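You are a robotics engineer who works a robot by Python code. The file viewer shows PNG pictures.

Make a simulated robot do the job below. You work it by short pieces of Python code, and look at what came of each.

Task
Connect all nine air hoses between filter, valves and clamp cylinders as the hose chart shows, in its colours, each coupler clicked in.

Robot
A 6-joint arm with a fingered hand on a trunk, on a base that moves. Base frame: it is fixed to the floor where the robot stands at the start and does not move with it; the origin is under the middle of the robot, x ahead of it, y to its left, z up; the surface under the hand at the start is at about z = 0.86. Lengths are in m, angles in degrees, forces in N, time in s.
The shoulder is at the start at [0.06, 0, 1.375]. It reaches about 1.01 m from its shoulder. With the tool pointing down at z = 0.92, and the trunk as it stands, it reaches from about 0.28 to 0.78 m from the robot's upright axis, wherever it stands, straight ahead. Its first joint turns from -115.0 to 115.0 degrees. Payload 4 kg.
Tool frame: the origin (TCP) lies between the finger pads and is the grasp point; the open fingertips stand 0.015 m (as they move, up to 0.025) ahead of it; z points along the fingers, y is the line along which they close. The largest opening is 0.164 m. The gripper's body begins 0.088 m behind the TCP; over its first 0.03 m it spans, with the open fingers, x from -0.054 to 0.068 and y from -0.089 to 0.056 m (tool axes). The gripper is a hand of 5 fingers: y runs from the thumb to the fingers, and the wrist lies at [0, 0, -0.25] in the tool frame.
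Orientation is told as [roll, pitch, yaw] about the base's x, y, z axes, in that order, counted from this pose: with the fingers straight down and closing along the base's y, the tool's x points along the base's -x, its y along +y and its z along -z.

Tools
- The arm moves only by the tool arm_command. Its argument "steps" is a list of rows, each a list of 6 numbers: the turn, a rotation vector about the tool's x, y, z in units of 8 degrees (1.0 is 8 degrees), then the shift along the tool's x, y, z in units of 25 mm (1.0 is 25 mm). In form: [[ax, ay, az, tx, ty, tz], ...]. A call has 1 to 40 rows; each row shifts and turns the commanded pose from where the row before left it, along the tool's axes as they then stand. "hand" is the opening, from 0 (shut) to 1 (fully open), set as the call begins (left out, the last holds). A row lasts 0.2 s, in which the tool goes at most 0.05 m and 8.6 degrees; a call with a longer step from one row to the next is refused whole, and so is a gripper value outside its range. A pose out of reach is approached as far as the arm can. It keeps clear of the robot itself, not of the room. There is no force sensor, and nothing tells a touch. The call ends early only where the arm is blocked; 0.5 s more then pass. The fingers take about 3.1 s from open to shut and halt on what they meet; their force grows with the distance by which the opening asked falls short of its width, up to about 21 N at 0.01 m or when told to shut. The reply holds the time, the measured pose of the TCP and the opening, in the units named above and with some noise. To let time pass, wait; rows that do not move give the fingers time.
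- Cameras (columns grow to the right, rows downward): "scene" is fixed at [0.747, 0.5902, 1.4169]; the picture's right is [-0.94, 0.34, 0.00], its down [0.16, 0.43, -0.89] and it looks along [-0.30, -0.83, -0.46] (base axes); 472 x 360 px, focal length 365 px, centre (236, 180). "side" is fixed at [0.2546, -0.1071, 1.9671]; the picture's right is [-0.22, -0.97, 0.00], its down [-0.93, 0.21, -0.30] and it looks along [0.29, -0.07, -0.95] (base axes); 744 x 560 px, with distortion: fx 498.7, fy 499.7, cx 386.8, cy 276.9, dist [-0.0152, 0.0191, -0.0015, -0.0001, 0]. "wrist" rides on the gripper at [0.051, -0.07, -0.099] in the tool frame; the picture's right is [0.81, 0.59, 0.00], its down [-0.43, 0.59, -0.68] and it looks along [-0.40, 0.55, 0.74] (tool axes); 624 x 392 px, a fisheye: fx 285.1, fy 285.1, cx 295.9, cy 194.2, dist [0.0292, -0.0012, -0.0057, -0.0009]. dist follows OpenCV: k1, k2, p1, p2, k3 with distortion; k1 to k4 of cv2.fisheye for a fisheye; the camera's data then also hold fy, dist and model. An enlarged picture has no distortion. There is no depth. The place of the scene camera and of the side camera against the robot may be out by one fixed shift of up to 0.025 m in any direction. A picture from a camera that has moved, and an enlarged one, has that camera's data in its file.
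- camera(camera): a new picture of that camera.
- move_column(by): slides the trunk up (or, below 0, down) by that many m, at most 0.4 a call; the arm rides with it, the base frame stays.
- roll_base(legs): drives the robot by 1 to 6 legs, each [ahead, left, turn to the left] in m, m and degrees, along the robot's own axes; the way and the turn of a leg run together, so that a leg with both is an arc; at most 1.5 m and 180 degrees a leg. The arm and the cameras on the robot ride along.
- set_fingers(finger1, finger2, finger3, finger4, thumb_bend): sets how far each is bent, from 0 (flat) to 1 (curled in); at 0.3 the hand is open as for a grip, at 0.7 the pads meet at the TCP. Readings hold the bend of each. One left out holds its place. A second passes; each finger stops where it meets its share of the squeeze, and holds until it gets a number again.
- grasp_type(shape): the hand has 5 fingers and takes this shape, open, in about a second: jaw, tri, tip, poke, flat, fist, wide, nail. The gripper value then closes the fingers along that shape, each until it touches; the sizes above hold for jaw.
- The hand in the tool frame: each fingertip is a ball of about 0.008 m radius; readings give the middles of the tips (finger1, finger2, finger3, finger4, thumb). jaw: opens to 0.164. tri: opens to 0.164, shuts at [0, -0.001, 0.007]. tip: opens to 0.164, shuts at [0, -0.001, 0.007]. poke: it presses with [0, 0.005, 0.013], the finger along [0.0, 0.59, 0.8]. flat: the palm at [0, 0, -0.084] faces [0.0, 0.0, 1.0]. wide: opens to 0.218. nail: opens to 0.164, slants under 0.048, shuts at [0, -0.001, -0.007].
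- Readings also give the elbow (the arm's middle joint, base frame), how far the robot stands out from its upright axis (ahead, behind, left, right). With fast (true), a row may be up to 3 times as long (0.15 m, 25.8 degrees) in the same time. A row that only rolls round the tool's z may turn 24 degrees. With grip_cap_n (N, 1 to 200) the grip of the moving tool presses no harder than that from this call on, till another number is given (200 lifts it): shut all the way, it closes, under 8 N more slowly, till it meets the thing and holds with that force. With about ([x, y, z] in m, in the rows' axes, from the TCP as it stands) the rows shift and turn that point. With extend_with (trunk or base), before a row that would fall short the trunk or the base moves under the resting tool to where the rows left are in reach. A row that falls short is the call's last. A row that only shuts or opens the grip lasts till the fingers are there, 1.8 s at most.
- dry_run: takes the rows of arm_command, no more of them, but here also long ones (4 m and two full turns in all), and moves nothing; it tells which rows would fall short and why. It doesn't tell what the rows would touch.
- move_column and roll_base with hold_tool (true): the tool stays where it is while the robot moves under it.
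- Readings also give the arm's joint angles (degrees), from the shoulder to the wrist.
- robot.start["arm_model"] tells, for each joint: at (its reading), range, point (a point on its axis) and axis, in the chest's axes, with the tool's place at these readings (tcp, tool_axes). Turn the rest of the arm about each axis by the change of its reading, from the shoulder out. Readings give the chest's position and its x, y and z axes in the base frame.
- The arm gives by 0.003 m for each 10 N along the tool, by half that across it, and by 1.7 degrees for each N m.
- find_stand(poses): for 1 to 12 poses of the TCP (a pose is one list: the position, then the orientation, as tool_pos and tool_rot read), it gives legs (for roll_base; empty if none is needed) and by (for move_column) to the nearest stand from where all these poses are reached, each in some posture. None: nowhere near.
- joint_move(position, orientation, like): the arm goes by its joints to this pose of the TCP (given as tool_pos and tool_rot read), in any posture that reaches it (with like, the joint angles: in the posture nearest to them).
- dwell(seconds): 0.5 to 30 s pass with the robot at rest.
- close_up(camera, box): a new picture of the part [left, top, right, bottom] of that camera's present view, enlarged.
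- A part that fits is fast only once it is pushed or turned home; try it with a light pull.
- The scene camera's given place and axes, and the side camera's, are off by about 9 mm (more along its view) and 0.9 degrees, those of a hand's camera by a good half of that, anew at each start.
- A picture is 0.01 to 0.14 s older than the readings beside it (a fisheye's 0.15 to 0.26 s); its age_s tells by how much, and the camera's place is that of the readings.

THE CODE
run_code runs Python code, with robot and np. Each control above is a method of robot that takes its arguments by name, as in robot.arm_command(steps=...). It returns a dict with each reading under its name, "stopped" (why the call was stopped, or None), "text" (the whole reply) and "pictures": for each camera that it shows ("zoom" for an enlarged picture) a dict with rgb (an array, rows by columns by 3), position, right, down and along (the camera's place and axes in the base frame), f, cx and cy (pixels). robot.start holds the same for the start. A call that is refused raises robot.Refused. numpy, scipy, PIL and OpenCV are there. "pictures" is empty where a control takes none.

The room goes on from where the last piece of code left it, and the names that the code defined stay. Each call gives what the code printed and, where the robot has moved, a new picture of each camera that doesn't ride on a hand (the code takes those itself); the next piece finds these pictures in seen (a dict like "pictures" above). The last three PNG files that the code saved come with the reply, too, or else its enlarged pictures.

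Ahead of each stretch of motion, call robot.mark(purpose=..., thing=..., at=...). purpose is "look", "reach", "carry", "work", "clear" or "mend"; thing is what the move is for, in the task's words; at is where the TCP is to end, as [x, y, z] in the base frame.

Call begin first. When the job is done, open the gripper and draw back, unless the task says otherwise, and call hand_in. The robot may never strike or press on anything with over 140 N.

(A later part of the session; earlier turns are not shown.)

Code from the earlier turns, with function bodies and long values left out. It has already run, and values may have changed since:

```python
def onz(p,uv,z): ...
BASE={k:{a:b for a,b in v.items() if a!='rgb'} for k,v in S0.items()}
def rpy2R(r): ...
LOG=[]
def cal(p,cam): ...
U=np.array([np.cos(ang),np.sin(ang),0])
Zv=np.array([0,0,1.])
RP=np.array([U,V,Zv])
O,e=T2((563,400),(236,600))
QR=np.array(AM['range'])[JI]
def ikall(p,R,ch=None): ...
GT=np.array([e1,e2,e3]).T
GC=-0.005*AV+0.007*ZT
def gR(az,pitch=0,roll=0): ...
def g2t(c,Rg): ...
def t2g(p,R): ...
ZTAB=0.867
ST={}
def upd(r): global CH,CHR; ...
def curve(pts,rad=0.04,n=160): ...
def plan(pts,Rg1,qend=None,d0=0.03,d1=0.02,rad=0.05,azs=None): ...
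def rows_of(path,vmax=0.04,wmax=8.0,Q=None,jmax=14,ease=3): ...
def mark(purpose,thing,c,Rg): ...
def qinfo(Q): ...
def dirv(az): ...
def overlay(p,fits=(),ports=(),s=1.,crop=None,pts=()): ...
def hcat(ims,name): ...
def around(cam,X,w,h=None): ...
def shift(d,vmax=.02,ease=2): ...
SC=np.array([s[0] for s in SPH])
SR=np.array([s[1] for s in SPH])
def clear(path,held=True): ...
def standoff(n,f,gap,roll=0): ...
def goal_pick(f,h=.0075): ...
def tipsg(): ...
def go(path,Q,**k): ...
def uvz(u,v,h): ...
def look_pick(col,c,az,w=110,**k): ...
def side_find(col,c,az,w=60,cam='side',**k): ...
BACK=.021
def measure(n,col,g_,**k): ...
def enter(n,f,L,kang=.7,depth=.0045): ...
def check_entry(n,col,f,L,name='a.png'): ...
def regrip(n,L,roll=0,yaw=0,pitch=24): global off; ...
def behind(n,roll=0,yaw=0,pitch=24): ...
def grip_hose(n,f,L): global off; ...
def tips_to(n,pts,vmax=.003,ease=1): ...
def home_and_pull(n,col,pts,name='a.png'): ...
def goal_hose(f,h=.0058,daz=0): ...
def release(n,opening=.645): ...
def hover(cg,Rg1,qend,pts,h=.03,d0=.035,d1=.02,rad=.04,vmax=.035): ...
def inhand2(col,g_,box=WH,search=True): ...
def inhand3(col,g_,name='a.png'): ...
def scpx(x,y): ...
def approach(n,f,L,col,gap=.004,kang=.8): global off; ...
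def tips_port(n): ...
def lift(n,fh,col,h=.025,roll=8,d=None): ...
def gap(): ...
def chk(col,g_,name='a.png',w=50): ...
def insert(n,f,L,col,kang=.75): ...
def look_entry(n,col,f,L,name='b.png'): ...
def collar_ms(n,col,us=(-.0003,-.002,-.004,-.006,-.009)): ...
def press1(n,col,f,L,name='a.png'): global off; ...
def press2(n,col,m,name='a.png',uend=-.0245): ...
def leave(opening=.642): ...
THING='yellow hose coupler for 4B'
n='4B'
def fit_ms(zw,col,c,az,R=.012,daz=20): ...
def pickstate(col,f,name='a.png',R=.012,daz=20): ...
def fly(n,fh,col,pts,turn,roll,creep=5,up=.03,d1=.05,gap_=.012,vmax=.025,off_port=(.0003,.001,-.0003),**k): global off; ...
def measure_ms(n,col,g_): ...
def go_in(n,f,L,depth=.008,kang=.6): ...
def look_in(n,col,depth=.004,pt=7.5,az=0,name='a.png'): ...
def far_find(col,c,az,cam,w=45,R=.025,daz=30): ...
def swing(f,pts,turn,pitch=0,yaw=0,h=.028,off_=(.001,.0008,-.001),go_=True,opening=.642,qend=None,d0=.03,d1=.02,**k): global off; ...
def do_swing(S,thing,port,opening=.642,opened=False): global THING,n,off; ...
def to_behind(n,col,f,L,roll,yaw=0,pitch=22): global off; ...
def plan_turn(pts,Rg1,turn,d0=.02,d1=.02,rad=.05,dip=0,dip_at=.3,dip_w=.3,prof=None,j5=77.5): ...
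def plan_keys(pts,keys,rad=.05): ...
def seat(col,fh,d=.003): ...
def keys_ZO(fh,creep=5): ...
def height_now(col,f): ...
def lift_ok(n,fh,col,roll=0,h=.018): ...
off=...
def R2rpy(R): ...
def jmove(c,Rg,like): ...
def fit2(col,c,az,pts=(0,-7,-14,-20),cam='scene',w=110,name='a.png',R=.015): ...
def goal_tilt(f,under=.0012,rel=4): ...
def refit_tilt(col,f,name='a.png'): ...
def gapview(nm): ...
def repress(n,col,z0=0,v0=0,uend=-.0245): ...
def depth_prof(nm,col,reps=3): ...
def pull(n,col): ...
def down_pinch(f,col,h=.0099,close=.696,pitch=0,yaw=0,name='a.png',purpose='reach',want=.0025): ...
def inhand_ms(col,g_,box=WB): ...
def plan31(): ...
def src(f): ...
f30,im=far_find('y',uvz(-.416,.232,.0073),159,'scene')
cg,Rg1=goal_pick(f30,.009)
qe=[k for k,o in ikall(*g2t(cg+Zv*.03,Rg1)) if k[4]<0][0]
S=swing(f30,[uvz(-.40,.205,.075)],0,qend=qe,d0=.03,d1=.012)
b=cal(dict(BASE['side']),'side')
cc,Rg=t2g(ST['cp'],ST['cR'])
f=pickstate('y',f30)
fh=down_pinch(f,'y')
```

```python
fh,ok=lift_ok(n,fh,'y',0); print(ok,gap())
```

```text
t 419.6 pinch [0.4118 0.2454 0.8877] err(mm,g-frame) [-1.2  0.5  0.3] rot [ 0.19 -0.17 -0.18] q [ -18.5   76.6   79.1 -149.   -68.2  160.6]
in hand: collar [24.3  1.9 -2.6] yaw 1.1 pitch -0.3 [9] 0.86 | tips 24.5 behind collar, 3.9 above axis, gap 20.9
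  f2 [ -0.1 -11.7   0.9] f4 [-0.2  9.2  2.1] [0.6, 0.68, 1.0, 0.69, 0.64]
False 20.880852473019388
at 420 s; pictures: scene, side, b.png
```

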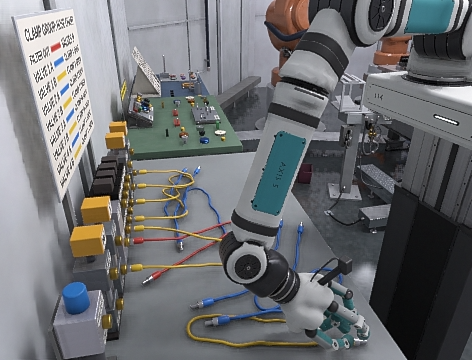

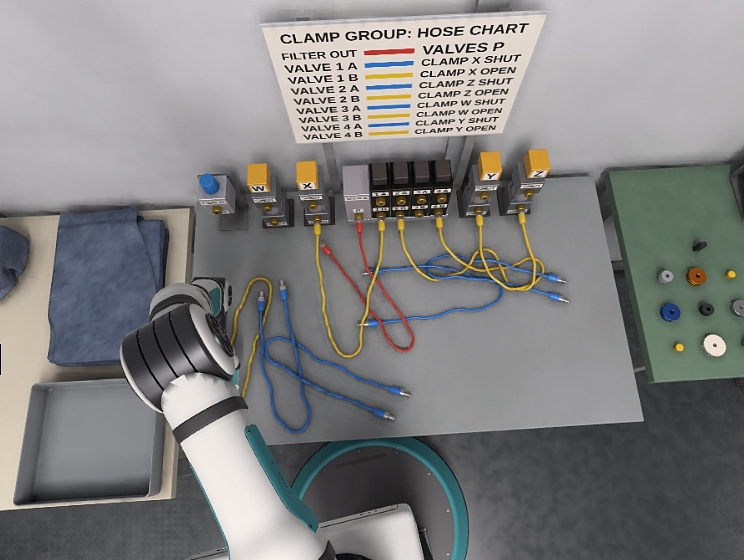

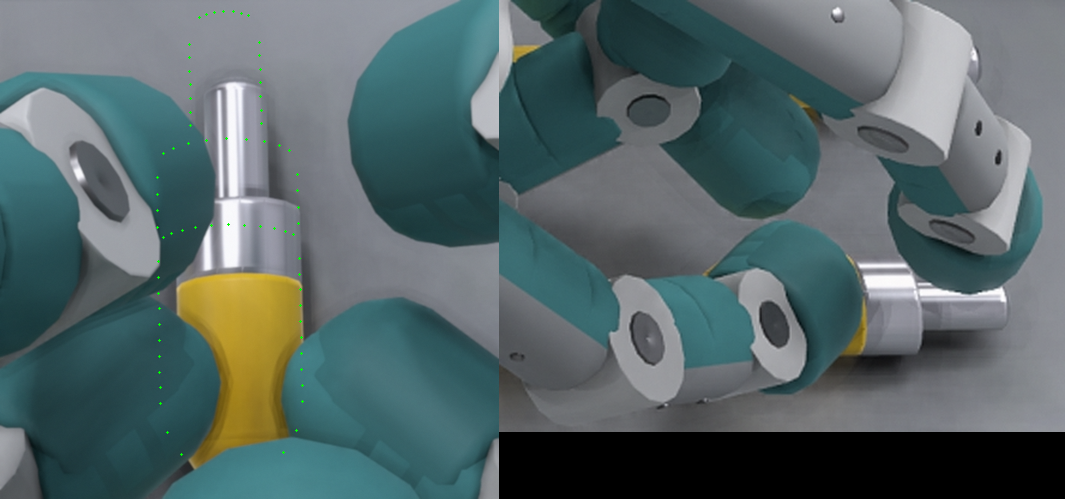

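```python
for i in range(1,len(LOG)-1):
    a,b,c=LOG[i-1],LOG[i],LOG[i+1]
    try:
        p=np.array(b['tool_pos']); R=rpy2R(b['tool_rot']); cc,Rg=t2g(p,R)
        ta=(np.array(a['fingertips'])-GC)@GT*1000; tb=(np.array(b['fingertips'])-GC)@GT*1000; tc=(np.array(c['fingertips'])-GC)@GT*1000
    except Exception as e: continue
    ga,gb,gc=[np.linalg.norm(t[1]-t[3]) for t in (ta,tb,tc)]
    if cc[2]<.885 and ga>33 and gb<31:
        ca,_=t2g(np.array(a['tool_pos']),rpy2R(a['tool_rot'])); c2,_=t2g(np.array(c['tool_pos']),rpy2R(c['tool_rot']))
        print(b['clock'],np.round(cc,4),'zbefore %.4f'%ca[2],'az %.0f pt %.1f roll %.1f'%(np.degrees(np.arctan2(Rg[1,0],Rg[0,0])),np.degrees(np.arcsin(Rg[2,0])),np.degrees(np.arctan2(Rg[2,1],Rg[2,2]))),'j5 %.0f'%b['joint angles'][-2],np.round(tb[1],1),np.round(tb[3],1),'gap %.1f -> %.1f dz %.0f'%(gb,gc,(c2[2]-cc[2])*1000))
```

```text
17.5 [ 0.6302 -0.0825  0.8728] zbefore 0.8727 az 63 pt 0.0 roll -0.1 j5 52 [  2.6 -13.6  -1.6] [ 3.9 12.4 -0.9] gap 26.0 -> 26.0 dz 84
33.4 [0.5925 0.0122 0.8699] zbefore 0.8697 az -26 pt -0.2 roll -0.0 j5 -49 [  0.1 -15.5  -1.3] [ 3.8 11.3  1.1] gap 27.2 -> 26.0 dz 39
39.9 [ 0.603  -0.0032  0.8706] zbefore 0.8706 az -31 pt 6.9 roll 0.0 j5 -56 [  0.1 -18.5  -1.4] [2.  9.7 1.8] gap 28.4 -> 27.8 dz 0
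94.8 [ 0.6914 -0.163   0.8699] zbefore 0.8700 az 37 pt 0.2 roll 0.1 j5 43 [-1.3 -7.2 -0. ] [1.8 8.9 1.2] gap 16.5 -> 15.6 dz 0
101.9 [ 0.6862 -0.1413  0.8703] zbefore 0.8725 az 22 pt 0.2 roll 0.2 j5 39 [  2.1 -14.1   0.2] [ 0.4 11.5 -0.3] gap 25.6 -> 26.7 dz -2
134.1 [ 0.5543 -0.0504  0.8695] zbefore 0.8664 az -17 pt 0.2 roll 0.4 j5 -58 [ -1.2 -14.5   0.5] [-1.5 13.  -0.6] gap 27.5 -> 27.5 dz 0
149.5 [ 0.5831 -0.0672  0.8704] zbefore 0.8715 az -1 pt 0.3 roll 0.0 j5 -55 [  2.2 -12.9   3.5] [ 0.2 12.9  0.1] gap 26.0 -> 26.1 dz 21
160.4 [ 0.6076 -0.0558  0.8692] zbefore 0.8706 az -2 pt -0.1 roll 0.2 j5 -51 [  1.2 -10.9   0.6] [ 1.4 11.3  1.1] gap 22.3 -> 18.8 dz 0
174.6 [ 0.6303 -0.0675  0.8699] zbefore 0.8697 az -5 pt 0.3 roll 0.4 j5 -48 [ -0.5 -11.3   1.6] [ 0.7 14.8  0.1] gap 26.2 -> 26.9 dz 23
216.8 [ 0.2922 -0.3903  0.8683] zbefore 0.8693 az -171 pt -0.2 roll -0.3 j5 65 [ -1.5 -16.8   0.6] [ 0.6 12.2  0.7] gap 29.1 -> 25.0 dz 24
222.5 [ 0.2917 -0.3888  0.8708] zbefore 0.8687 az -169 pt -0.3 roll -0.1 j5 63 [  2.3 -12.6   0.2] [ 3.5 13.3 -0.9] gap 25.9 -> 26.9 dz 19
252.5 [ 0.402  -0.2683  0.8716] zbefore 0.8701 az 137 pt -3.1 roll -0.3 j5 78 [  2.7 -12.3  -0.6] [ 2.2 13.7  0.3] gap 26.0 -> 25.8 dz 19
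282.3 [ 0.3648 -0.2963  0.8695] zbefore 0.8694 az 137 pt -2.8 roll -0.4 j5 77 [  0.6 -16.6   0.5] [2.3 9.5 0.5] gap 26.1 -> 28.0 dz 19
313.2 [ 0.2994 -0.4392  0.869 ] zbefore 0.8686 az -172 pt -0.2 roll -0.0 j5 69 [  1.7 -10.6   1.1] [ 3.5 15.1 -1.6] gap 26.0 -> 25.6 dz 20
330.0 [ 0.3214 -0.3307  0.8701] zbefore 0.8704 az 151 pt -0.8 roll -0.2 j5 77 [  0.1 -15.2   0.5] [ 0.7 13.1 -0. ] gap 28.3 -> 26.8 dz -3
338.8 [ 0.3175 -0.331   0.8688] zbefore 0.8688 az 148 pt -1.0 roll -0.5 j5 77 [  2.  -11.    1.3] [ 1.6 15.1  0.1] gap 26.2 -> 27.0 dz 19
366.0 [ 0.4301 -0.5907  0.8742] zbefore 0.8733 az -91 pt -7.7 roll 0.1 j5 -26 [  2.5 -12.7  -0.5] [ 1.9 13.5  0.1] gap 26.3 -> 27.2 dz 16
407.9 [0.3848 0.2015 0.8694] zbefore 0.8694 az 160 pt 0.2 roll 0.4 j5 64 [  1.1 -16.2   0.6] [ 2.3 10.3  1.6] gap 26.6 -> 36.8 dz 1
418.3 [0.4131 0.2455 0.87  ] zbefore 0.8699 az 159 pt 0.2 roll 0.2 j5 -68 [  0.2 -17.2  -0.3] [ 2.1 10.7  0.6] gap 27.9 -> 20.9 dz 18
at 420 s; pictures: none, as the robot has not moved
```

```python
def down_pinch2(f,col,zread=.8716,close=.696,pitch=0,purpose='reach',name='a.png',dy=0):
    """height from the arm's own reading"""
    cg,Rg1=goal_pick(f,h=.01); Rg1=Rg1@gR(0,pitch); mark(purpose,THING,cg,Rg1); t0=(ST['tips']-GC)@GT
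    cr,_=t2g(ST['p'],ST['R']); cc,_=t2g(ST['cp'],ST['cR']); goal=cg-off+Rg1[:,1]*dy; goal[2]=zread-min((cr-cc)[2],.0012)
    path,Q=plan(([goal+Zv*.012] if cc[2]-goal[2]>.02 else [])+[goal],Rg1,d0=0,d1=.008,rad=.004); go(path,Q,vmax=.008,wmax=4)
    o,g,d=height_now(col,f); t1=(ST['tips']-GC)@GT; up=(t1-t0)[[1,3],2]; cr,_=t2g(ST['p'],ST['R']); print('  tips pushed up by',np.round(up*1000,1),'z %.4f'%cr[2])
    dz=zread-cr[2] if abs(zread-cr[2])>.0007 else 0
    dxy=np.array([d[0],d[1],0])*.7 if g['n'][0]>30 and (abs(d[1])>.0022 or abs(d[0])>.0035) else np.zeros(3)
    if dz or dxy.any(): shift(Rg1@dxy+Zv*dz,vmax=.004,ease=1)
    upd(robot.set_fingers(finger2=close,finger4=close)); a=Rg1.T@dirv(f['az'])
    return chk(col,dict(c=a*(BACK+.002)-Zv*.003,az=np.degrees(np.arctan2(a[1],a[0])),pt=np.degrees(np.arcsin(a[2]))),name)
cc,Rg=t2g(ST['cp'],ST['cR']); mark('mend',THING,cc-Zv*.017,Rg); upd(robot.set_fingers(finger2=.644,finger4=.644)); tipsg()
f=pickstate('y',f)
```

```text
f2 [ -0.3 -19.4  -0.6] f4 [-0.8 19.6 -0.6] [0.6, 0.64, 1.0, 0.64, 0.64]
y collar uv [-0.4171  0.2353] az 159.6 [55] 1.0
pinch goal in hand frame [  2.3  -0.5 -19.9] daz 0.8 | hand higher than thought: camera -0.7 reading -1.4
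at 420 s; pictures: scene, side, a.png
```

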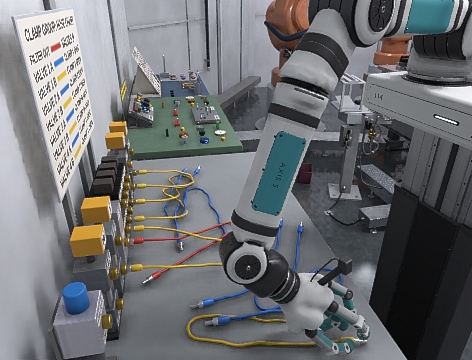

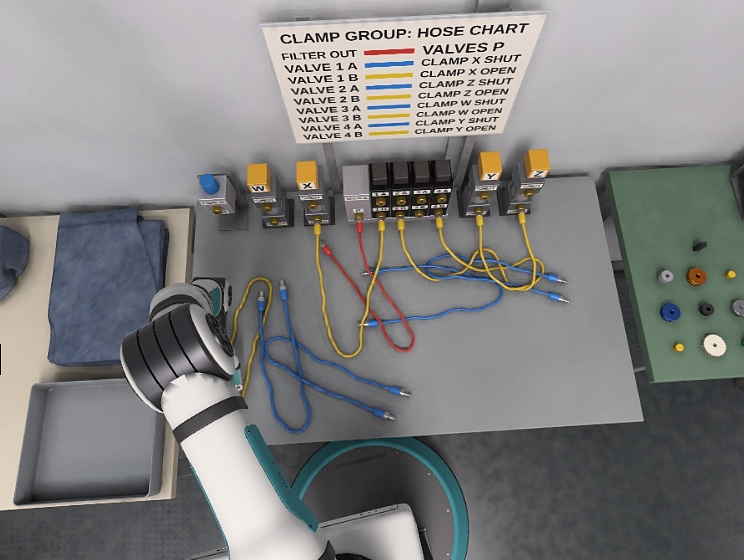

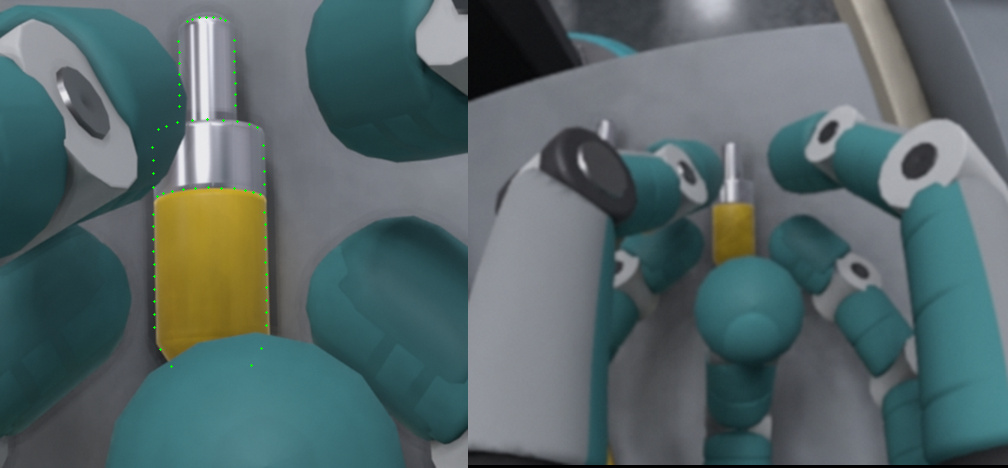

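```python
fh=down_pinch2(f,'y',purpose='mend'); print(gap())
```

```text
t 421.8 pinch [0.4097 0.2475 0.871 ] err(mm,g-frame) [-0.7 -0.2 -0.5] rot [ 0.29  0.08 -0.09] q [ -19.1   78.9   77.2 -149.4  -67.5  160.5]
  pinch over axis 4.3 [4.3 4.3] [54] goal in hand [-1.3  0.1] open tips z [-0.6 -1.1]
  tips pushed up by [ 0.  -0.5] z 0.8710
in hand: collar [22.6  0.8 -3.5] yaw -0.3 pitch 0.4 [40] 1.0 | tips 19.8 behind collar, 3.0 above axis, gap 26.2
  f2 [  1.6 -11.5  -0.5] f4 [ 3.9 14.6 -0.9] [0.6, 0.67, 1.0, 0.65, 0.64]
26.188738037561105
at 423 s; pictures: scene, side, a.png
```

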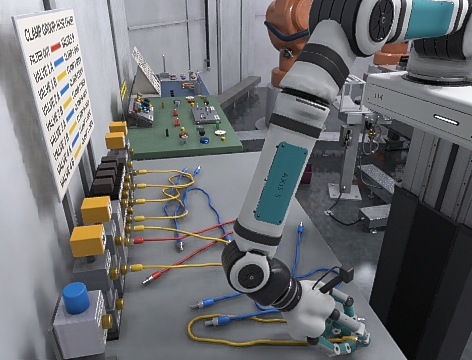

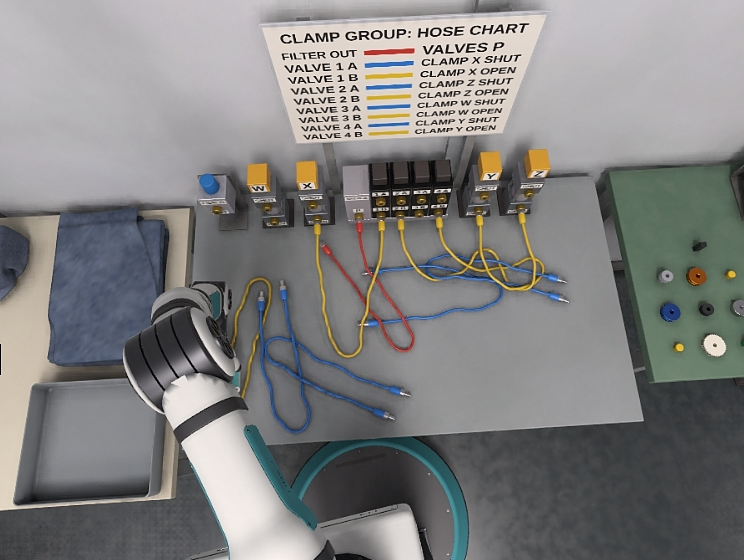

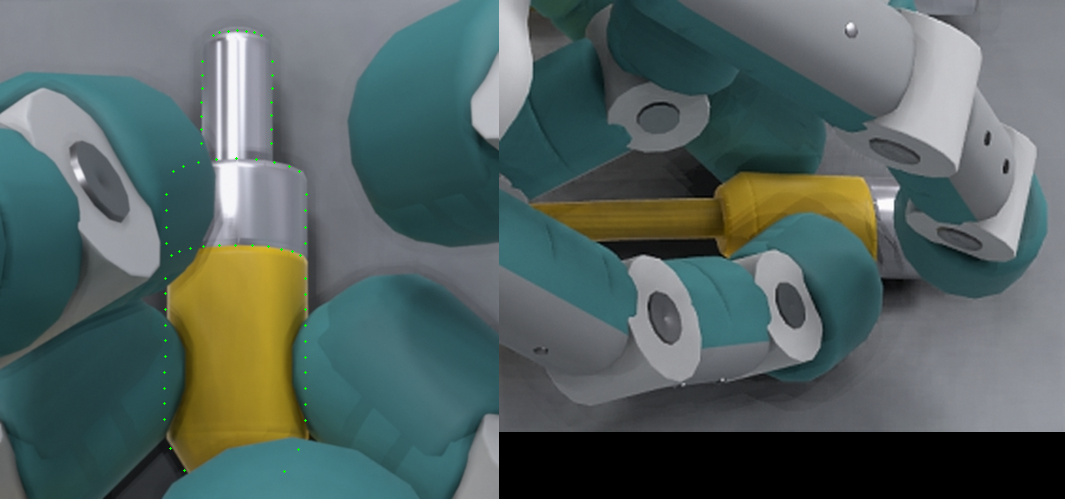

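```python
def fracs(pts,d0,d1,rad=.05):
    c0,_=t2g(ST['cp'],ST['cR']); C,s=curve([c0]+list(pts),rad); L=s[-1]
    return [float(np.clip((s[np.argmin(np.linalg.norm(C-p,axis=1))]-d0)/(L-d0-d1),0,1)) for p in pts]
def fly2(n,fh,col,keys,turn,roll,creep=5,d1=.04,gap_=.012,vmax=.033,off_port=(.0003,.001,-.0003),dry=False,d0=.003,pre=.02):
    """keys: (u,v,h,az) with az unwrapped along the turn"""
    global off
    from scipy.interpolate import PchipInterpolator
    g_=dict(fh); g_['pt']=fh['pt']+creep; g_['c']=fh['c']+Zv*.0015*creep/5
    off_=np.array(off_port); c1,Rg1=standoff(n,g_,gap_,roll); c1=c1-off_; cc,Rg=t2g(ST['cp'],ST['cR'])
    pts=[uvz(*k[:3]) for k in keys]+[c1-U*pre,c1]; x=fracs(pts,d0,d1)[:len(keys)]
    a0=np.degrees(np.arctan2(Rg[1,0],Rg[0,0])); a1=np.degrees(np.arctan2(Rg1[1,0],Rg1[0,0])); da=(a1-a0+180)%360-180
    if turn*da<0: da+=turn*360
    K=[(xx,k[3]) for xx,k in zip(x,keys) if k[3] is not None and 0<xx<1]; az=np.unwrap(np.radians([a0]+[k[1] for k in K])); t=np.degrees(az-az[0])/da
    xs=np.linspace(0,1,200); prof=(xs,PchipInterpolator([0]+[k[0] for k in K]+[1],list(t)+[1])(xs))
    path,Q=plan_turn(pts,Rg1,turn,d0=d0,d1=d1,prof=prof); qinfo(Q)
    if dry: clear(path); print('rows',len(rows_of(path,Q=Q,vmax=vmax,wmax=8))); print(np.round(Q[::max(1,len(Q)//10)]).astype(int)); return
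    go(path,Q,vmax=vmax,wmax=8); tipsg(); off=off_; print('gap %.1f'%gap())
    return measure_ms(n,col,g_)
K30=[(-.385,.256,.055,112),(-.31,.272,.085,48),(-.19,.24,.10,-8),(-.135,.12,.105,-40),(-.14,-.06,.105,-45),(-.125,-.20,.08,-24)]
fly2(n,fh,'y',K30,-1,0,dry=True)
```

```text
turn -169 length 0.79 dip 0.0
q min [ -33.   54.   77. -149.  -68.  112.] max [ 30.  79. 124.  90. -25. 162.] end [ 30.  67.  94. -34. -25. 160.] ok True
max u (mm) [-163. -271. -241. -171. -123.  -95.  -93.  -94.  -90.  -74.  -10.] worst -10
min h (mm) [ 1. 54. 78. 88. 93. 95. 95. 94. 83. 65. 42.] worst 1
nose pitch [0, -2, -4, -5, -6, -6, -7, -7, -6, -6, -5]
rows 42
[[ -19   79   77 -149  -68  160]
 [ -13   61  115  -80  -45  150]
 [ -27   55  124   -5  -43  144]
 [ -33   56  113   47  -34  131]
 [ -29   58  104   82  -35  115]
 [ -22   57  103   88  -37  113]
 [ -14   56  108   78  -35  120]
 [  -5   54  112   65  -34  126]
 [   8   55  115   36  -33  135]
 [  24   59  110   -5  -32  145]]
at 423 s; pictures: none, as the robot has not moved
```

```python
fh,ok=lift_ok(n,fh,'y',0); print(ok,gap())
if gap()>24.5:
    if not ok: fh=dict(c=np.array([.0226,.0008,-.0035]),az=-.3,pt=0.)
    f,L=fly2(n,fh,'y',K30,-1,0,vmax=.036)
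```

```text
t 424.3 pinch [0.4085 0.2483 0.8889] err(mm,g-frame) [ 0.7 -0.6 -0.6] rot [ 0.35  0.21 -0.33] q [ -19.1   75.9   79.9 -149.4  -67.7  160.6]
in hand: collar [22.8  0.8 -4.5] yaw -4.6 pitch 1.9 [37] 0.98 | tips 21.0 behind collar, 4.5 above axis, gap 24.7
  f2 [ 1.6 -9.4  1.3] f4 [ 1.8 14.9 -2.7] [0.6, 0.69, 1.0, 0.64, 0.64]
True 24.69412885687608
turn -164 length 0.78 dip 0.0
q min [ -32.   54.   80. -149.  -68.  111.] max [ 31.  76. 124.  91. -24. 168.] end [ 31.  67.  92. -47. -24. 168.] ok True
t 434.5 pinch [ 0.6743 -0.2781  0.913 ] err(mm,g-frame) [ 0.8 -0.7 -1.6] rot [ 0.    0.23 -0.43] q [ 30.5  66.7  92.4 -45.4 -23.7 167.6]
  f2 [ 0.8 -9.2  2.4] f4 [1.8 7.2 1.7] [0.6, 0.69, 1.0, 0.7, 0.64]
gap 16.5
scene tie [-0.6 -0.1  0.1] 17 0.06
cam shift [-0.3 -2.  -0.1] slide 0.0 | tip u,v,z [-12.8   2.7  -0.1] yaw 7.1 pitch 0.1 sd [0.94 0.86 2.97 5.87 5.9  2.5 ] [2, 0] 1.0 | in hand [22.6  3.6 -3. ] 2.5 6.9
at 434 s; pictures: scene, side, b.png, a.png
```

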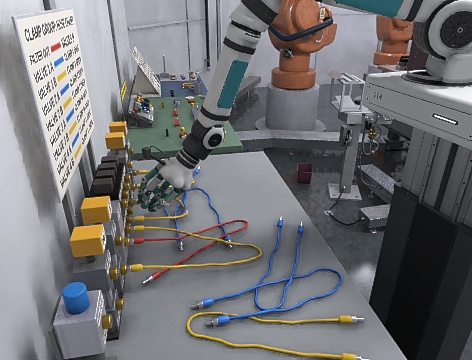

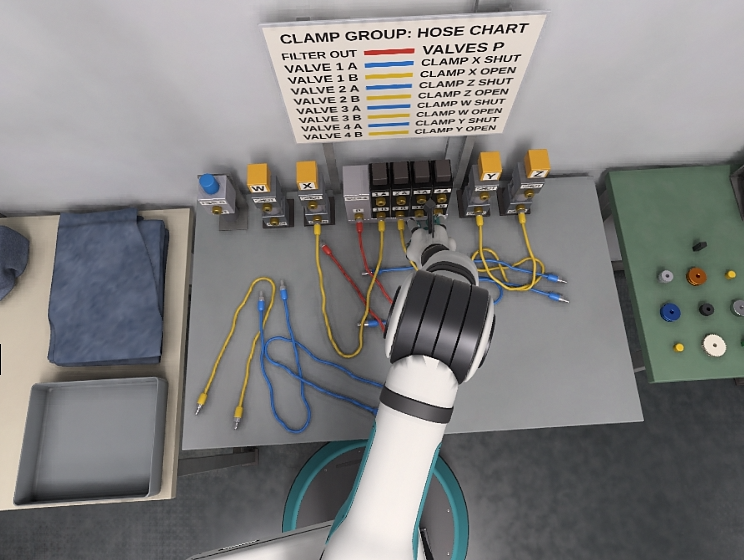

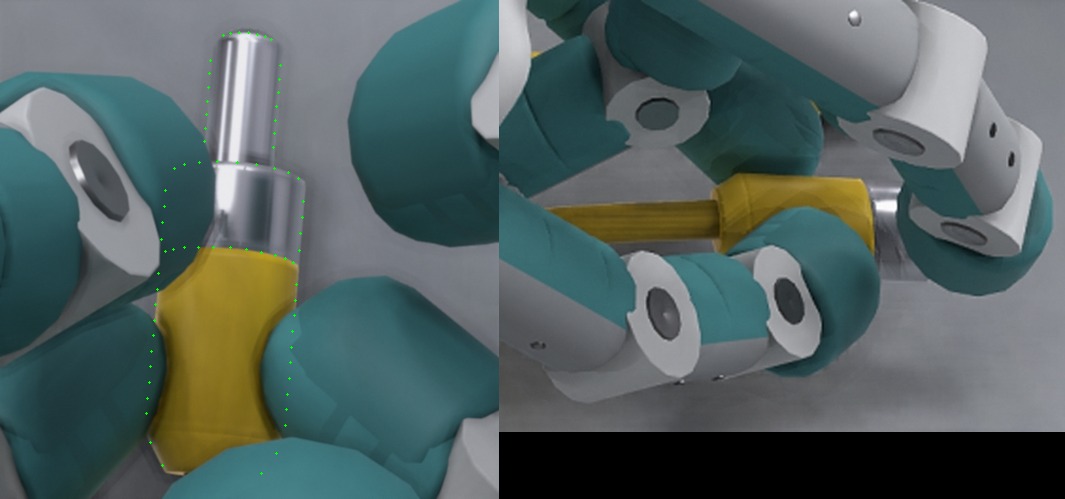

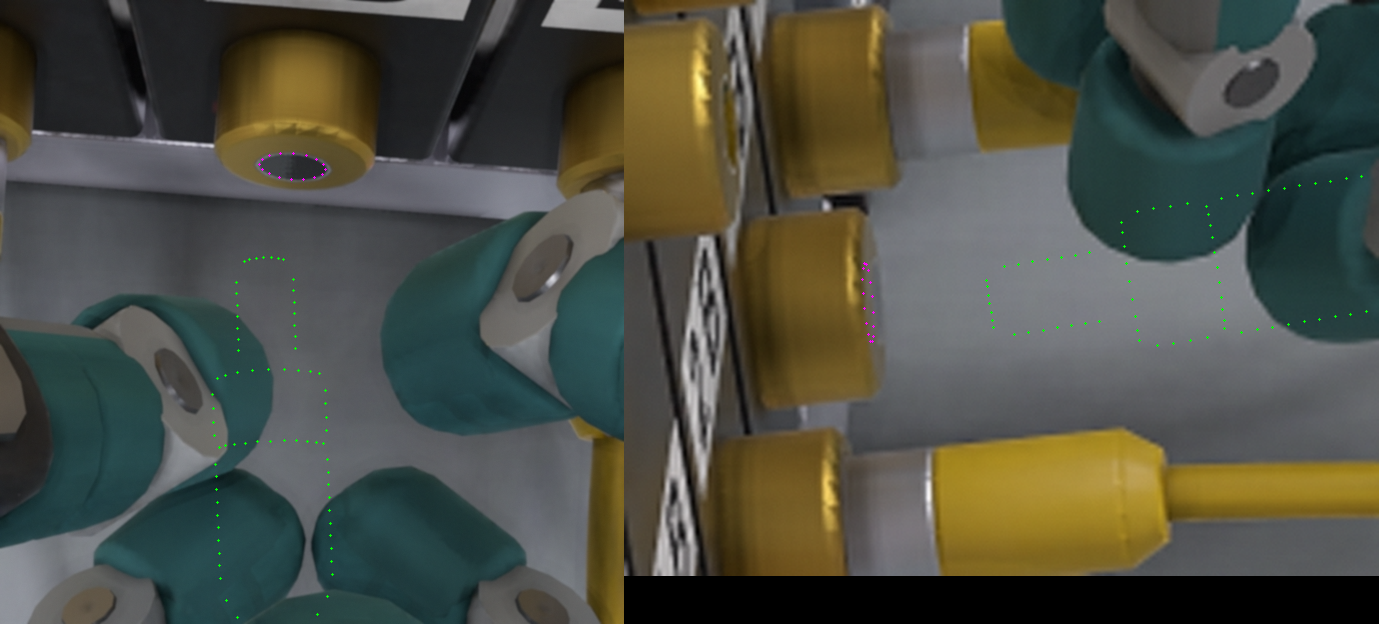

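```python
import linecache,re
ks=[k for k in linecache.cache if not k.startswith('/')]
print(len(ks),ks[:3],ks[-3:])
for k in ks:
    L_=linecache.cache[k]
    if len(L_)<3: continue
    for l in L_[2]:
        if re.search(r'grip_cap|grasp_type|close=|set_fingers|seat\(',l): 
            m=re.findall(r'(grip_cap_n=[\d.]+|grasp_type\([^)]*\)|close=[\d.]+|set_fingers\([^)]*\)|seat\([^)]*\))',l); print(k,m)
print(LOG[-1])
```

```text
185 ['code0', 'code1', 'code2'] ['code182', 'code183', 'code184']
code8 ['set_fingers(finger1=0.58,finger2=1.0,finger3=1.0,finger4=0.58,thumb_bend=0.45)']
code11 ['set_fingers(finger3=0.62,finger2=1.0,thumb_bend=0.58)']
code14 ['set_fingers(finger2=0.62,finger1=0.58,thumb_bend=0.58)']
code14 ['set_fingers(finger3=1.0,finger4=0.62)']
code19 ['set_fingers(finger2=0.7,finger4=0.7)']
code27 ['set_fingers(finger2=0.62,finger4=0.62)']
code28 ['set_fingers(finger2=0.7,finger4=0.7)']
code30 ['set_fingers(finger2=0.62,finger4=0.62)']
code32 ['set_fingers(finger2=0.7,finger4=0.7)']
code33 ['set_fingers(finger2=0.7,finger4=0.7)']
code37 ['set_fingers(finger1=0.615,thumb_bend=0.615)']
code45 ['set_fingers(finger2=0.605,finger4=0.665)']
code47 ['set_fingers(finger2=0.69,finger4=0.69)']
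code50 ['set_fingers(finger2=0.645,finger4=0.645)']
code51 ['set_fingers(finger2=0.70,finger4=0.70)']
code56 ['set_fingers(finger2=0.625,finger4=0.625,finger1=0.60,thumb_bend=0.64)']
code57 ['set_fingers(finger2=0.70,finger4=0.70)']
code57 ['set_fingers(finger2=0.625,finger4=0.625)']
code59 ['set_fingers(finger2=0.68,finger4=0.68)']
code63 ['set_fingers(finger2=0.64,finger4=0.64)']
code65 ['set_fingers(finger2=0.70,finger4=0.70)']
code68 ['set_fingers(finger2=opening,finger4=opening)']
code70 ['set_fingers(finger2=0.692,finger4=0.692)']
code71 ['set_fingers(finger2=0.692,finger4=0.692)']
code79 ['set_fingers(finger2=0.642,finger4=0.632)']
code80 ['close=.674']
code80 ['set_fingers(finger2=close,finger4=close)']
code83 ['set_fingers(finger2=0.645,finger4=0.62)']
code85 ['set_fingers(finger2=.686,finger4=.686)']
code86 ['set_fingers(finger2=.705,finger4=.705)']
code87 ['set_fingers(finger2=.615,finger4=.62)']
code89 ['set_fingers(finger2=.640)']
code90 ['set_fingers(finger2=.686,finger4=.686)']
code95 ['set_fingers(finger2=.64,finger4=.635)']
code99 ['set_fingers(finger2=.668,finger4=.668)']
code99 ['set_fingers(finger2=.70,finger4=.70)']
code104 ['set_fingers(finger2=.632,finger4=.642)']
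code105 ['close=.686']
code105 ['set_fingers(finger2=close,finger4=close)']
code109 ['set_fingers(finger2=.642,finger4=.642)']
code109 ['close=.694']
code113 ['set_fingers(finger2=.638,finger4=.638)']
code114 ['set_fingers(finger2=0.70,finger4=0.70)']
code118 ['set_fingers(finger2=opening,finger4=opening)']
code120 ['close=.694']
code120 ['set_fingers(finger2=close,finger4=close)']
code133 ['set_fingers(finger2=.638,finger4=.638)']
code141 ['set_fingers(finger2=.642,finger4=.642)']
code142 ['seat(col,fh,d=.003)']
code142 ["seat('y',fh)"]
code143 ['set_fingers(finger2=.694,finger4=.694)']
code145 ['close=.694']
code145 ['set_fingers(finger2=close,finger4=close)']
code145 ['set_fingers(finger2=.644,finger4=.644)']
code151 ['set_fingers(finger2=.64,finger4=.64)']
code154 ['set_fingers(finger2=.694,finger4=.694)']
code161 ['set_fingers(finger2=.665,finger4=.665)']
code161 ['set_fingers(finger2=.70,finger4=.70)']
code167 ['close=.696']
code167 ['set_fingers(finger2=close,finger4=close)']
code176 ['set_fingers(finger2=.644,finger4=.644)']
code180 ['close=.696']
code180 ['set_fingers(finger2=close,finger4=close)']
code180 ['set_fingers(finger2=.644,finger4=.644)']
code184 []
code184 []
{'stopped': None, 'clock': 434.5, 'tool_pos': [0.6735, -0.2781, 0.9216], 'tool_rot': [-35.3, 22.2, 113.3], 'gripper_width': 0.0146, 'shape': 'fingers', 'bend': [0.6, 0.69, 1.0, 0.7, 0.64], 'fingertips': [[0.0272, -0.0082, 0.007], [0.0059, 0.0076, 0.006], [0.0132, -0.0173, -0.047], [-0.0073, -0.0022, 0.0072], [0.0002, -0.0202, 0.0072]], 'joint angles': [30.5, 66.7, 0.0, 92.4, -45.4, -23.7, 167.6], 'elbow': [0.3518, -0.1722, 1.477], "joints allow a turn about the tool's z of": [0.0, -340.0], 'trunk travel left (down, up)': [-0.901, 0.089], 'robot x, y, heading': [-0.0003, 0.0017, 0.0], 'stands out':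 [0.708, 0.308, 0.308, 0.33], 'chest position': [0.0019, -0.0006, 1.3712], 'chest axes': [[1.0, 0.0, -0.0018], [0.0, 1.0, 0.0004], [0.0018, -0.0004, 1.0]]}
at 434 s; pictures: none, as the robot has not moved
```

```python
def dump(t0,t1):
    for b in LOG:
        if t0<=b['clock']<=t1:
            cc,Rg=t2g(np.array(b['tool_pos']),rpy2R(b['tool_rot'])); t=(np.array(b['fingertips'])-GC)@GT*1000
            print(b['clock'],np.round(cc,4),'az %4.0f pt %3.0f'%(np.degrees(np.arctan2(Rg[1,0],Rg[0,0])),np.degrees(np.arcsin(Rg[2,0]))),np.round(t[1],1),np.round(t[3],1),'gap %.1f'%np.linalg.norm(t[1]-t[3]),b['bend'][1],b['bend'][3])
    print()
np.set_printoptions(suppress=True,linewidth=200)
for a,b in [(16,26),(132,160),(172,186),(220,236),(251,266),(280,294),(312,326),(336,350),(364,376)]: dump(a,b)
```

```text
16.2 [ 0.6303 -0.0823  0.8727] az   63 pt   0 [ -2.2 -22.8  -0.5] [-1.7 24.6 -2.1] gap 47.4 0.62 0.62
17.5 [ 0.6302 -0.0825  0.8728] az   63 pt   0 [  2.6 -13.6  -1.6] [ 3.9 12.4 -0.9] gap 26.0 0.65 0.66
19.1 [ 0.6288 -0.0721  0.9565] az   63 pt  -0 [  2.6 -13.6  -1.6] [ 3.9 12.4 -0.9] gap 26.0 0.65 0.66
22.2 [ 0.629  -0.0727  0.9562] az   63 pt  -0 [  2.6 -13.6  -1.6] [ 3.9 12.4 -0.9] gap 26.0 0.65 0.66

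133.1 [ 0.5563 -0.0494  0.8664] az  -16 pt   0 [  0.6 -19.2   1.7] [ 0.6 19.6  1.2] gap 38.7 0.64 0.65
134.1 [ 0.5543 -0.0504  0.8695] az  -17 pt   0 [ -1.2 -14.5   0.5] [-1.5 13.  -0.6] gap 27.5 0.67 0.67
134.8 [ 0.5543 -0.0503  0.8696] az  -17 pt   0 [ -1.2 -14.5   0.5] [-1.5 13.  -0.6] gap 27.5 0.67 0.67
135.4 [ 0.5546 -0.0501  0.8705] az  -17 pt   0 [ -1.2 -14.7  -0.9] [-0.3 14.8 -1.3] gap 29.5 0.66 0.66
136.7 [ 0.5554 -0.0509  0.8692] az  -16 pt  -0 [ 1.2 -9.9  2.2] [2.3 9.6 1.2] gap 19.6 0.68 0.69
138.5 [ 0.5513 -0.0487  0.8879] az  -16 pt  -0 [ 1.2 -9.9  2.2] [ 0.5 10.   1.2] gap 19.9 0.68 0.69
143.6 [ 0.6494 -0.1784  0.9121] az  -16 pt  22 [ 1.5 -9.7  1.7] [0.9 8.6 1.4] gap 18.3 0.69 0.69
144.6 [ 0.6493 -0.1783  0.9121] az  -16 pt  22 [ -0.8 -19.2  -1.2] [-1.4 21.4 -1.7] gap 40.6 0.64 0.63
146.7 [ 0.583  -0.0642  0.8966] az   -1 pt   0 [ -0.8 -19.2  -1.2] [-1.4 21.4 -1.7] gap 40.6 0.64 0.63
148.2 [ 0.5827 -0.0679  0.8715] az   -1 pt   0 [  3.  -18.4   4.5] [-1.4 21.4 -1.7] gap 40.5 0.66 0.63
149.5 [ 0.5831 -0.0672  0.8704] az   -1 pt   0 [  2.2 -12.9   3.5] [ 0.2 12.9  0.1] gap 26.0 0.68 0.67
151.6 [ 0.5826 -0.0665  0.8915] az   -1 pt   0 [  0.6 -12.6   0.9] [ 0.3 13.4  0.5] gap 26.1 0.67 0.67
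153.0 [ 0.5827 -0.0664  0.8911] az   -1 pt   0 [ -0.2 -20.1  -1. ] [-0.3 23.  -0.8] gap 43.1 0.64 0.62
155.3 [ 0.5883 -0.0447  0.8712] az   -3 pt   0 [ -0.2 -20.1  -1. ] [-1.5 21.1 -0.9] gap 41.2 0.64 0.63
156.6 [ 0.6024 -0.0503  0.8707] az   -4 pt   0 [ -1.3 -18.6  -1.3] [-3.6 18.4 -1.5] gap 37.1 0.64 0.64
159.1 [ 0.6079 -0.055   0.8706] az   -2 pt   0 [ -1.3 -18.6  -1.3] [-2.7 22.8 -1.7] gap 41.4 0.64 0.62

172.9 [ 0.6279 -0.0677  0.8697] az   -5 pt   0 [ -1.2 -19.5  -0.1] [-1.1 22.5 -0.1] gap 41.9 0.64 0.62
174.6 [ 0.6303 -0.0675  0.8699] az   -5 pt   0 [ -0.5 -11.3   1.6] [ 0.7 14.8  0.1] gap 26.2 0.68 0.65
176.8 [ 0.6305 -0.0671  0.8932] az   -5 pt   0 [ -1.3 -11.7   0.4] [ 1.7 14.9 -1.9] gap 26.9 0.68 0.65
180.6 [ 0.6839 -0.1858  0.9098] az   -2 pt  -3 [ -1.  -10.8  -0.1] [ 1.2 15.9 -1.5] gap 26.9 0.68 0.64
182.3 [ 0.6954 -0.1861  0.9137] az    2 pt  -5 [ -1.  -10.8  -0.1] [ 1.2 15.9 -1.5] gap 26.9 0.68 0.64
184.0 [ 0.7059 -0.1881  0.9139] az    3 pt  -5 [ -2.5 -10.5  -1.3] [ 0.4 16.  -2.1] gap 26.7 0.69 0.64
185.2 [ 0.7082 -0.1885  0.9137] az    3 pt  -6 [ -1.3 -19.   -1.4] [-1.5 21.8 -1.8] gap 40.7 0.64 0.62

221.3 [ 0.2901 -0.3896  0.8687] az -169 pt  -1 [ -1.6 -18.8   0.1] [-2.2 19.1 -0.5] gap 37.9 0.64 0.64
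222.5 [ 0.2917 -0.3888  0.8708] az -169 pt  -0 [  2.3 -12.6   0.2] [ 3.5 13.3 -0.9] gap 25.9 0.66 0.65
223.6 [ 0.2895 -0.3881  0.8894] az -169 pt  -0 [  1.9 -14.6  -1.8] [ 0.8 12.3 -0.8] gap 26.9 0.65 0.67
230.5 [ 0.6836 -0.2273  0.9121] az  -10 pt   2 [  1.5 -16.4  -0.7] [ 0.4 10.7 -1.3] gap 27.1 0.65 0.67
231.6 [ 0.6897 -0.23    0.9122] az  -13 pt  -6 [  1.5 -16.4  -0.7] [ 0.4 10.7 -1.3] gap 27.1 0.65 0.67
233.1 [ 0.7018 -0.2311  0.912 ] az  -13 pt  -9 [  1.2 -14.3  -2.2] [ 0.1 11.2 -1.3] gap 25.5 0.65 0.67
234.2 [ 0.7033 -0.2312  0.9122] az  -13 pt  -9 [ -2.1 -21.3  -2. ] [-1.3 20.1 -2.5] gap 41.4 0.63 0.63

251.1 [ 0.4017 -0.2668  0.8701] az  137 pt  -3 [ -1.1 -19.1   0.3] [-2.7 19.7 -1.5] gap 38.9 0.64 0.64
252.5 [ 0.402  -0.2683  0.8716] az  137 pt  -3 [  2.7 -12.3  -0.6] [ 2.2 13.7  0.3] gap 26.0 0.66 0.66
253.7 [ 0.4015 -0.2672  0.8904] az  137 pt  -3 [  2.1 -13.5  -0.8] [ 2.  12.3 -0.9] gap 25.8 0.66 0.66
258.9 [ 0.6688 -0.3169  0.9151] az   -9 pt  -7 [  2.1 -13.5  -0.8] [ 1.8 11.6 -0.7] gap 25.1 0.66 0.66
261.2 [ 0.686  -0.3207  0.9144] az  -10 pt  -7 [  1.3 -13.   -1.7] [ 0.5 11.1 -2.9] gap 24.1 0.66 0.66
262.5 [ 0.6873 -0.3217  0.915 ] az  -10 pt  -7 [ -1.1 -22.8  -2.9] [-0.8 22.1 -3. ] gap 44.9 0.62 0.62
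264.8 [ 0.6622 -0.3172  0.9031] az  -10 pt  22 [ -1.  -21.3  -1.5] [-1.  20.7 -1.6] gap 42.0 0.63 0.63
265.3 [ 0.6633 -0.3178  0.9018] az  -10 pt  22 [ -1.  -21.3  -1.5] [-1.  20.7 -1.6] gap 42.0 0.63 0.63

281.0 [ 0.3646 -0.2963  0.8694] az  137 pt  -3 [ -0.5 -19.4  -0.4] [-0.8 20.6  1.1] gap 40.0 0.64 0.64
282.3 [ 0.3648 -0.2963  0.8695] az  137 pt  -3 [  0.6 -16.6   0.5] [2.3 9.5 0.5] gap 26.1 0.65 0.68
283.4 [ 0.3635 -0.2975  0.889 ] az  137 pt  -3 [  0.8 -16.5  -1.2] [ 1.5 11.3  0.9] gap 28.0 0.65 0.68
288.8 [ 0.6533 -0.4098  0.9157] az   -8 pt  -9 [  1.3 -16.8  -2. ] [ 1.9 10.   1.9] gap 27.0 0.64 0.69
290.1 [ 0.66   -0.4081  0.9129] az   -5 pt -11 [  1.3 -16.8  -2. ] [ 1.9 10.   1.9] gap 27.0 0.64 0.69
291.6 [ 0.6708 -0.4105  0.913 ] az   -3 pt -12 [  0.8 -16.5  -2.5] [1.3 9.4 1.4] gap 26.1 0.64 0.69
292.7 [ 0.6711 -0.4107  0.9129] az   -3 pt -12 [ -1.5 -20.5  -1.3] [-1.7 20.8 -1.9] gap 41.3 0.63 0.63

313.2 [ 0.2994 -0.4392  0.869 ] az -172 pt  -0 [  1.7 -10.6   1.1] [ 3.5 15.1 -1.6] gap 26.0 0.68 0.65
314.3 [ 0.2997 -0.44    0.8893] az -172 pt  -0 [  1.5 -11.8  -1.5] [ 1.4 13.9 -0.9] gap 25.6 0.67 0.65
321.1 [ 0.6362 -0.5098  0.9136] az   -5 pt  -6 [  0.4 -10.3   0.8] [-0.1  4.3  2.4] gap 14.7 0.68 0.72
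322.1 [ 0.636  -0.5097  0.9136] az   -5 pt  -6 [ -1.8 -18.7  -0.2] [-0.6 15.4  1. ] gap 34.2 0.64 0.66

336.2 [ 0.3207 -0.3298  0.8902] az  151 pt  -1 [ -1.  -18.9  -0.5] [ 0.5 18.6 -2.5] gap 37.6 0.64 0.64
337.6 [ 0.3171 -0.3311  0.8688] az  148 pt  -1 [ -1.5 -19.2  -0. ] [-1.4 19.   0.7] gap 38.3 0.64 0.64
338.8 [ 0.3175 -0.331   0.8688] az  148 pt  -1 [  2.  -11.    1.3] [ 1.6 15.1  0.1] gap 26.2 0.68 0.65
340.9 [ 0.3174 -0.3312  0.8876] az  148 pt  -1 [ 1.7 -8.5  1.7] [ 1.7 18.4 -1.7] gap 27.0 0.69 0.64

364.7 [ 0.4298 -0.5896  0.8733] az  -91 pt  -8 [ -1.6 -20.2  -1.3] [-0.6 18.9 -0.9] gap 39.2 0.64 0.64
366.0 [ 0.4301 -0.5907  0.8742] az  -91 pt  -8 [  2.5 -12.7  -0.5] [ 1.9 13.5  0.1] gap 26.3 0.66 0.66
367.5 [ 0.4296 -0.5907  0.8899] az  -91 pt  -8 [  1.8 -14.   -0.8] [ 1.6 13.3 -0.8] gap 27.2 0.66 0.66
371.2 [ 0.6319 -0.5086  0.9109] az  -11 pt  -5 [  1.8 -14.   -0.8] [ 0.9 12.  -1.5] gap 26.0 0.66 0.66
372.4 [ 0.6417 -0.5102  0.9126] az  -12 pt  -3 [  1.8 -14.   -0.8] [ 0.9 12.  -1.5] gap 26.0 0.66 0.66
374.2 [ 0.6507 -0.5121  0.9125] az  -12 pt  -3 [  1.  -12.4  -2.5] [ 0.2 11.5 -2.6] gap 23.9 0.65 0.66
at 434 s; pictures: none, as the robot has not moved
```

```python
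b=cal(dict(BASE['side']),'side'); c=onz(b,[(201,405)],ZTAB+.007)[0]
f30,im=far_find('y',c,159,'side'); f30b,im2=far_find('y',f30['c'],f30['az'],'scene')
hcat([im,im2,overlay(around('side',uvz(-.40,.29,0),110),s=.8)],'a.png')
cg,Rg1=goal_pick(f30,.009); qe=[k for k,o in ikall(*g2t(cg+Zv*.03,Rg1)) if k[4]<0][0]; print(qe)
S=swing(f30,[uvz(-.16,-.17,.11),uvz(-.33,.10,.09),uvz(-.385,.22,.06)],+1,off_=(0,.001,0))
print(len(rows_of(S[0],Q=S[1],vmax=.035))); print(SC.shape, np.round((SC-GC)@GT*1000).astype(int)[np.argsort(-((SC-GC)@GT)[:,0])[:6]],SR[np.argsort(-((SC-GC)@GT)[:,0])[:6]])
```

```text
y collar uv [-0.4038  0.2686] az 149.7 [58] 0.97
y collar uv [-0.4023  0.2708] az 148.4 [26] 0.9
[ -19.   75.   80. -142.  -66.  165.]
turn 155 length 0.66 dip 0.0
q min [ -19.   54.   80. -143.  -66.  160.] max [ 35.  75. 114. -46. -24. 169.] end [ -19.   75.   80. -142.  -66.  164.] ok True
max u (mm) [ -14.  -45.  -93. -134. -169. -195. -204. -182. -167. -162. -159.] worst -14
min h (mm) [44. 89. 97. 98. 94. 90. 86. 81. 70. 54. 27.] worst 27
nose pitch [-7, -7, -6, -5, -4, -4, -3, -2, -1, 0, 0]
24
(20, 3) [[ 22  21  25]
 [ 22 -21  25]
 [ 18  29  44]
 [ 18 -29  44]
 [  2  35  71]
 [  2 -35  71]] [0.009 0.009 0.009 0.009 0.011 0.011]
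at 434 s; pictures: a.png
```

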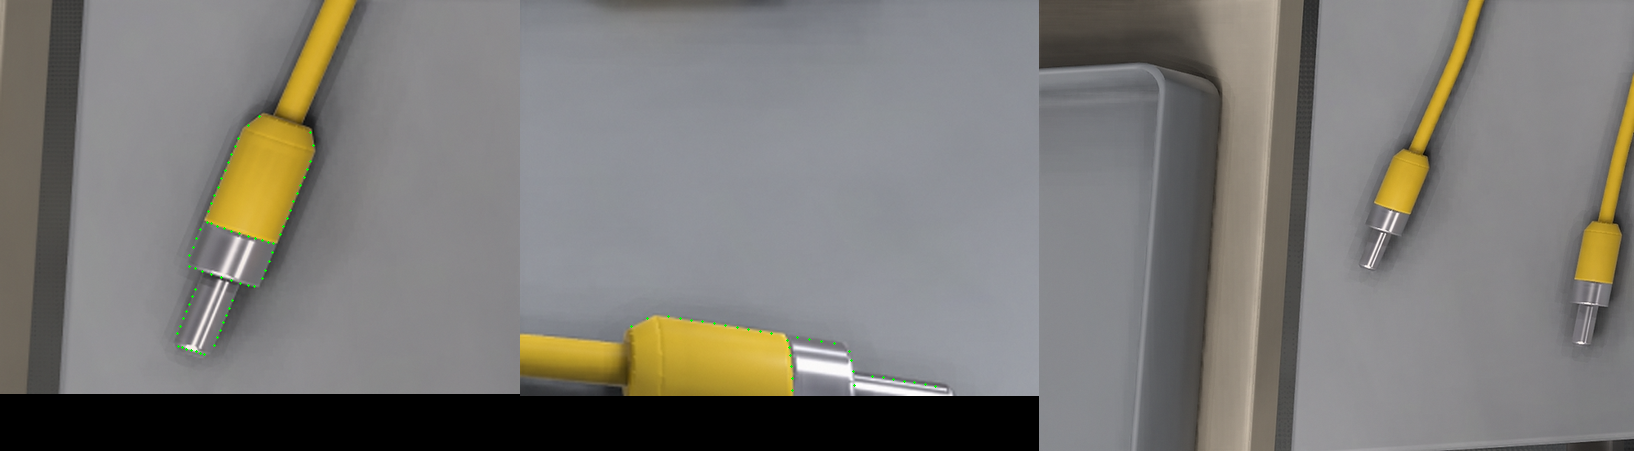

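```python
def do_swing2(S,thing,port,purpose='reach',opening=None):
    global off,THING,n
    path,Q,cg,Rg1,o=S
    lo=np.minimum(QR[:,0]+2,Q[0]-.1); hi=np.maximum(QR[:,1]-2,Q[0]+.1); assert np.all(Q>lo) and np.all(Q<hi)
    THING=thing; n=port; mark(purpose,THING,cg,Rg1)
    if opening: upd(robot.set_fingers(finger2=opening,finger4=opening))
    go(path,Q,vmax=.035,wmax=8); off=o.copy(); tipsg()
do_swing2(S,THING,'3B','mend',.646)
f=pickstate('y',f30)
```

```text
t 441.4 pinch [0.4271 0.2746 0.8976] err(mm,g-frame) [-0.   0.  -0.4] rot [ 0.14 -0.29 -0.08] q [ -18.6   75.4   79.6 -142.2  -66.6  164.3]
  f2 [ -0.5 -19.5  -0.7] f4 [-0.3 19.8 -0.4] [0.6, 0.64, 1.0, 0.64, 0.64]
y collar uv [-0.4024  0.2701] az 149.5 [58] 1.0
pinch goal in hand frame [ -0.8  -1.8 -29. ] daz -0.2 | hand higher than thought: camera 0.0 reading -0.4
at 441 s; pictures: scene, side, a.png
```

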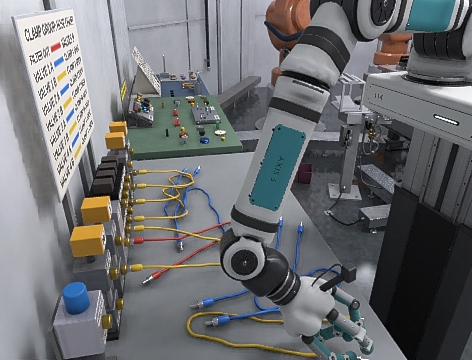

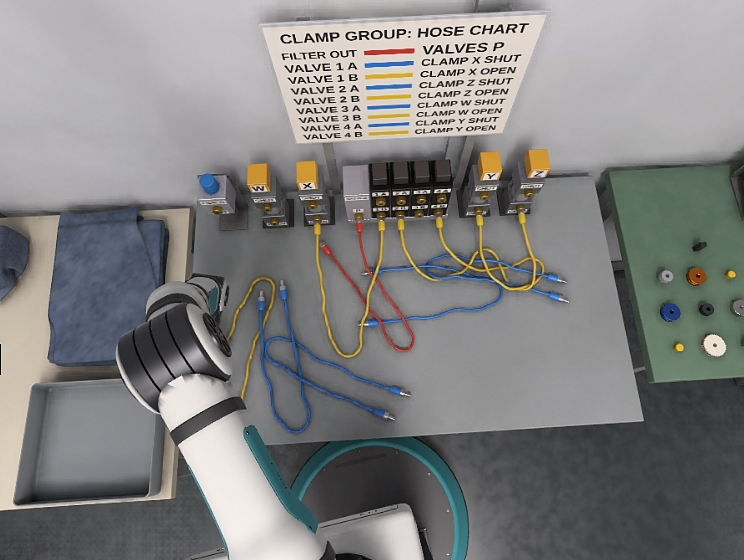

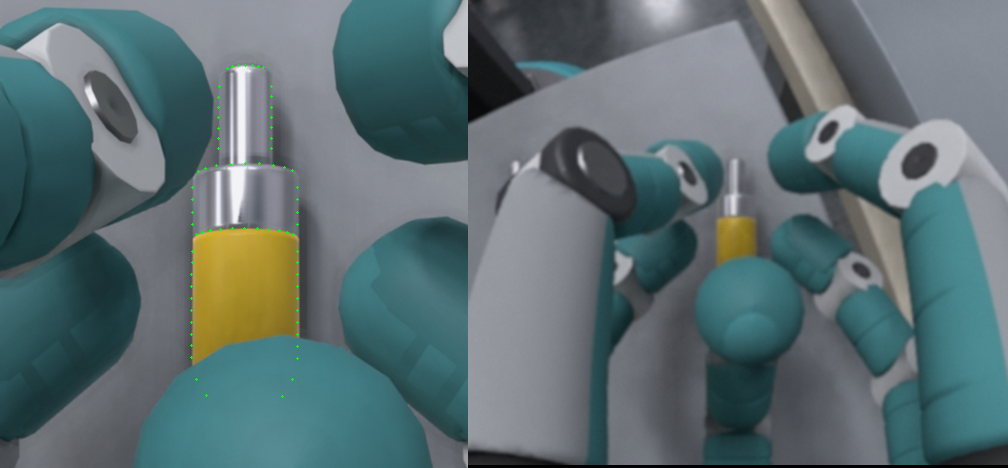

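```python
fh=down_pinch2(f,'y',zread=.8706,close=.688,purpose='mend'); print(gap())
```

```text
t 442.8 pinch [0.4294 0.2747 0.8702] err(mm,g-frame) [-1.3  0.5 -0.8] rot [ 0.18 -0.37  0.2 ] q [ -18.7   79.7   75.5 -142.1  -66.5  164.2]
  pinch over axis 3.4 [4.  2.8] [58] goal in hand [ 0.7 -0.4] open tips z [-0.7 -0.4]
  tips pushed up by [0. 0.] z 0.8702
in hand: collar [23.1  0.6 -3.1] yaw 2.6 pitch -0.6 [43] 0.98 | tips 20.6 behind collar, 2.8 above axis, gap 25.8
  f2 [  2.8 -13.3  -0.5] f4 [ 2.4 12.5  0.2] [0.6, 0.66, 1.0, 0.67, 0.64]
25.75305807083889
at 444 s; pictures: scene, side, a.png
```

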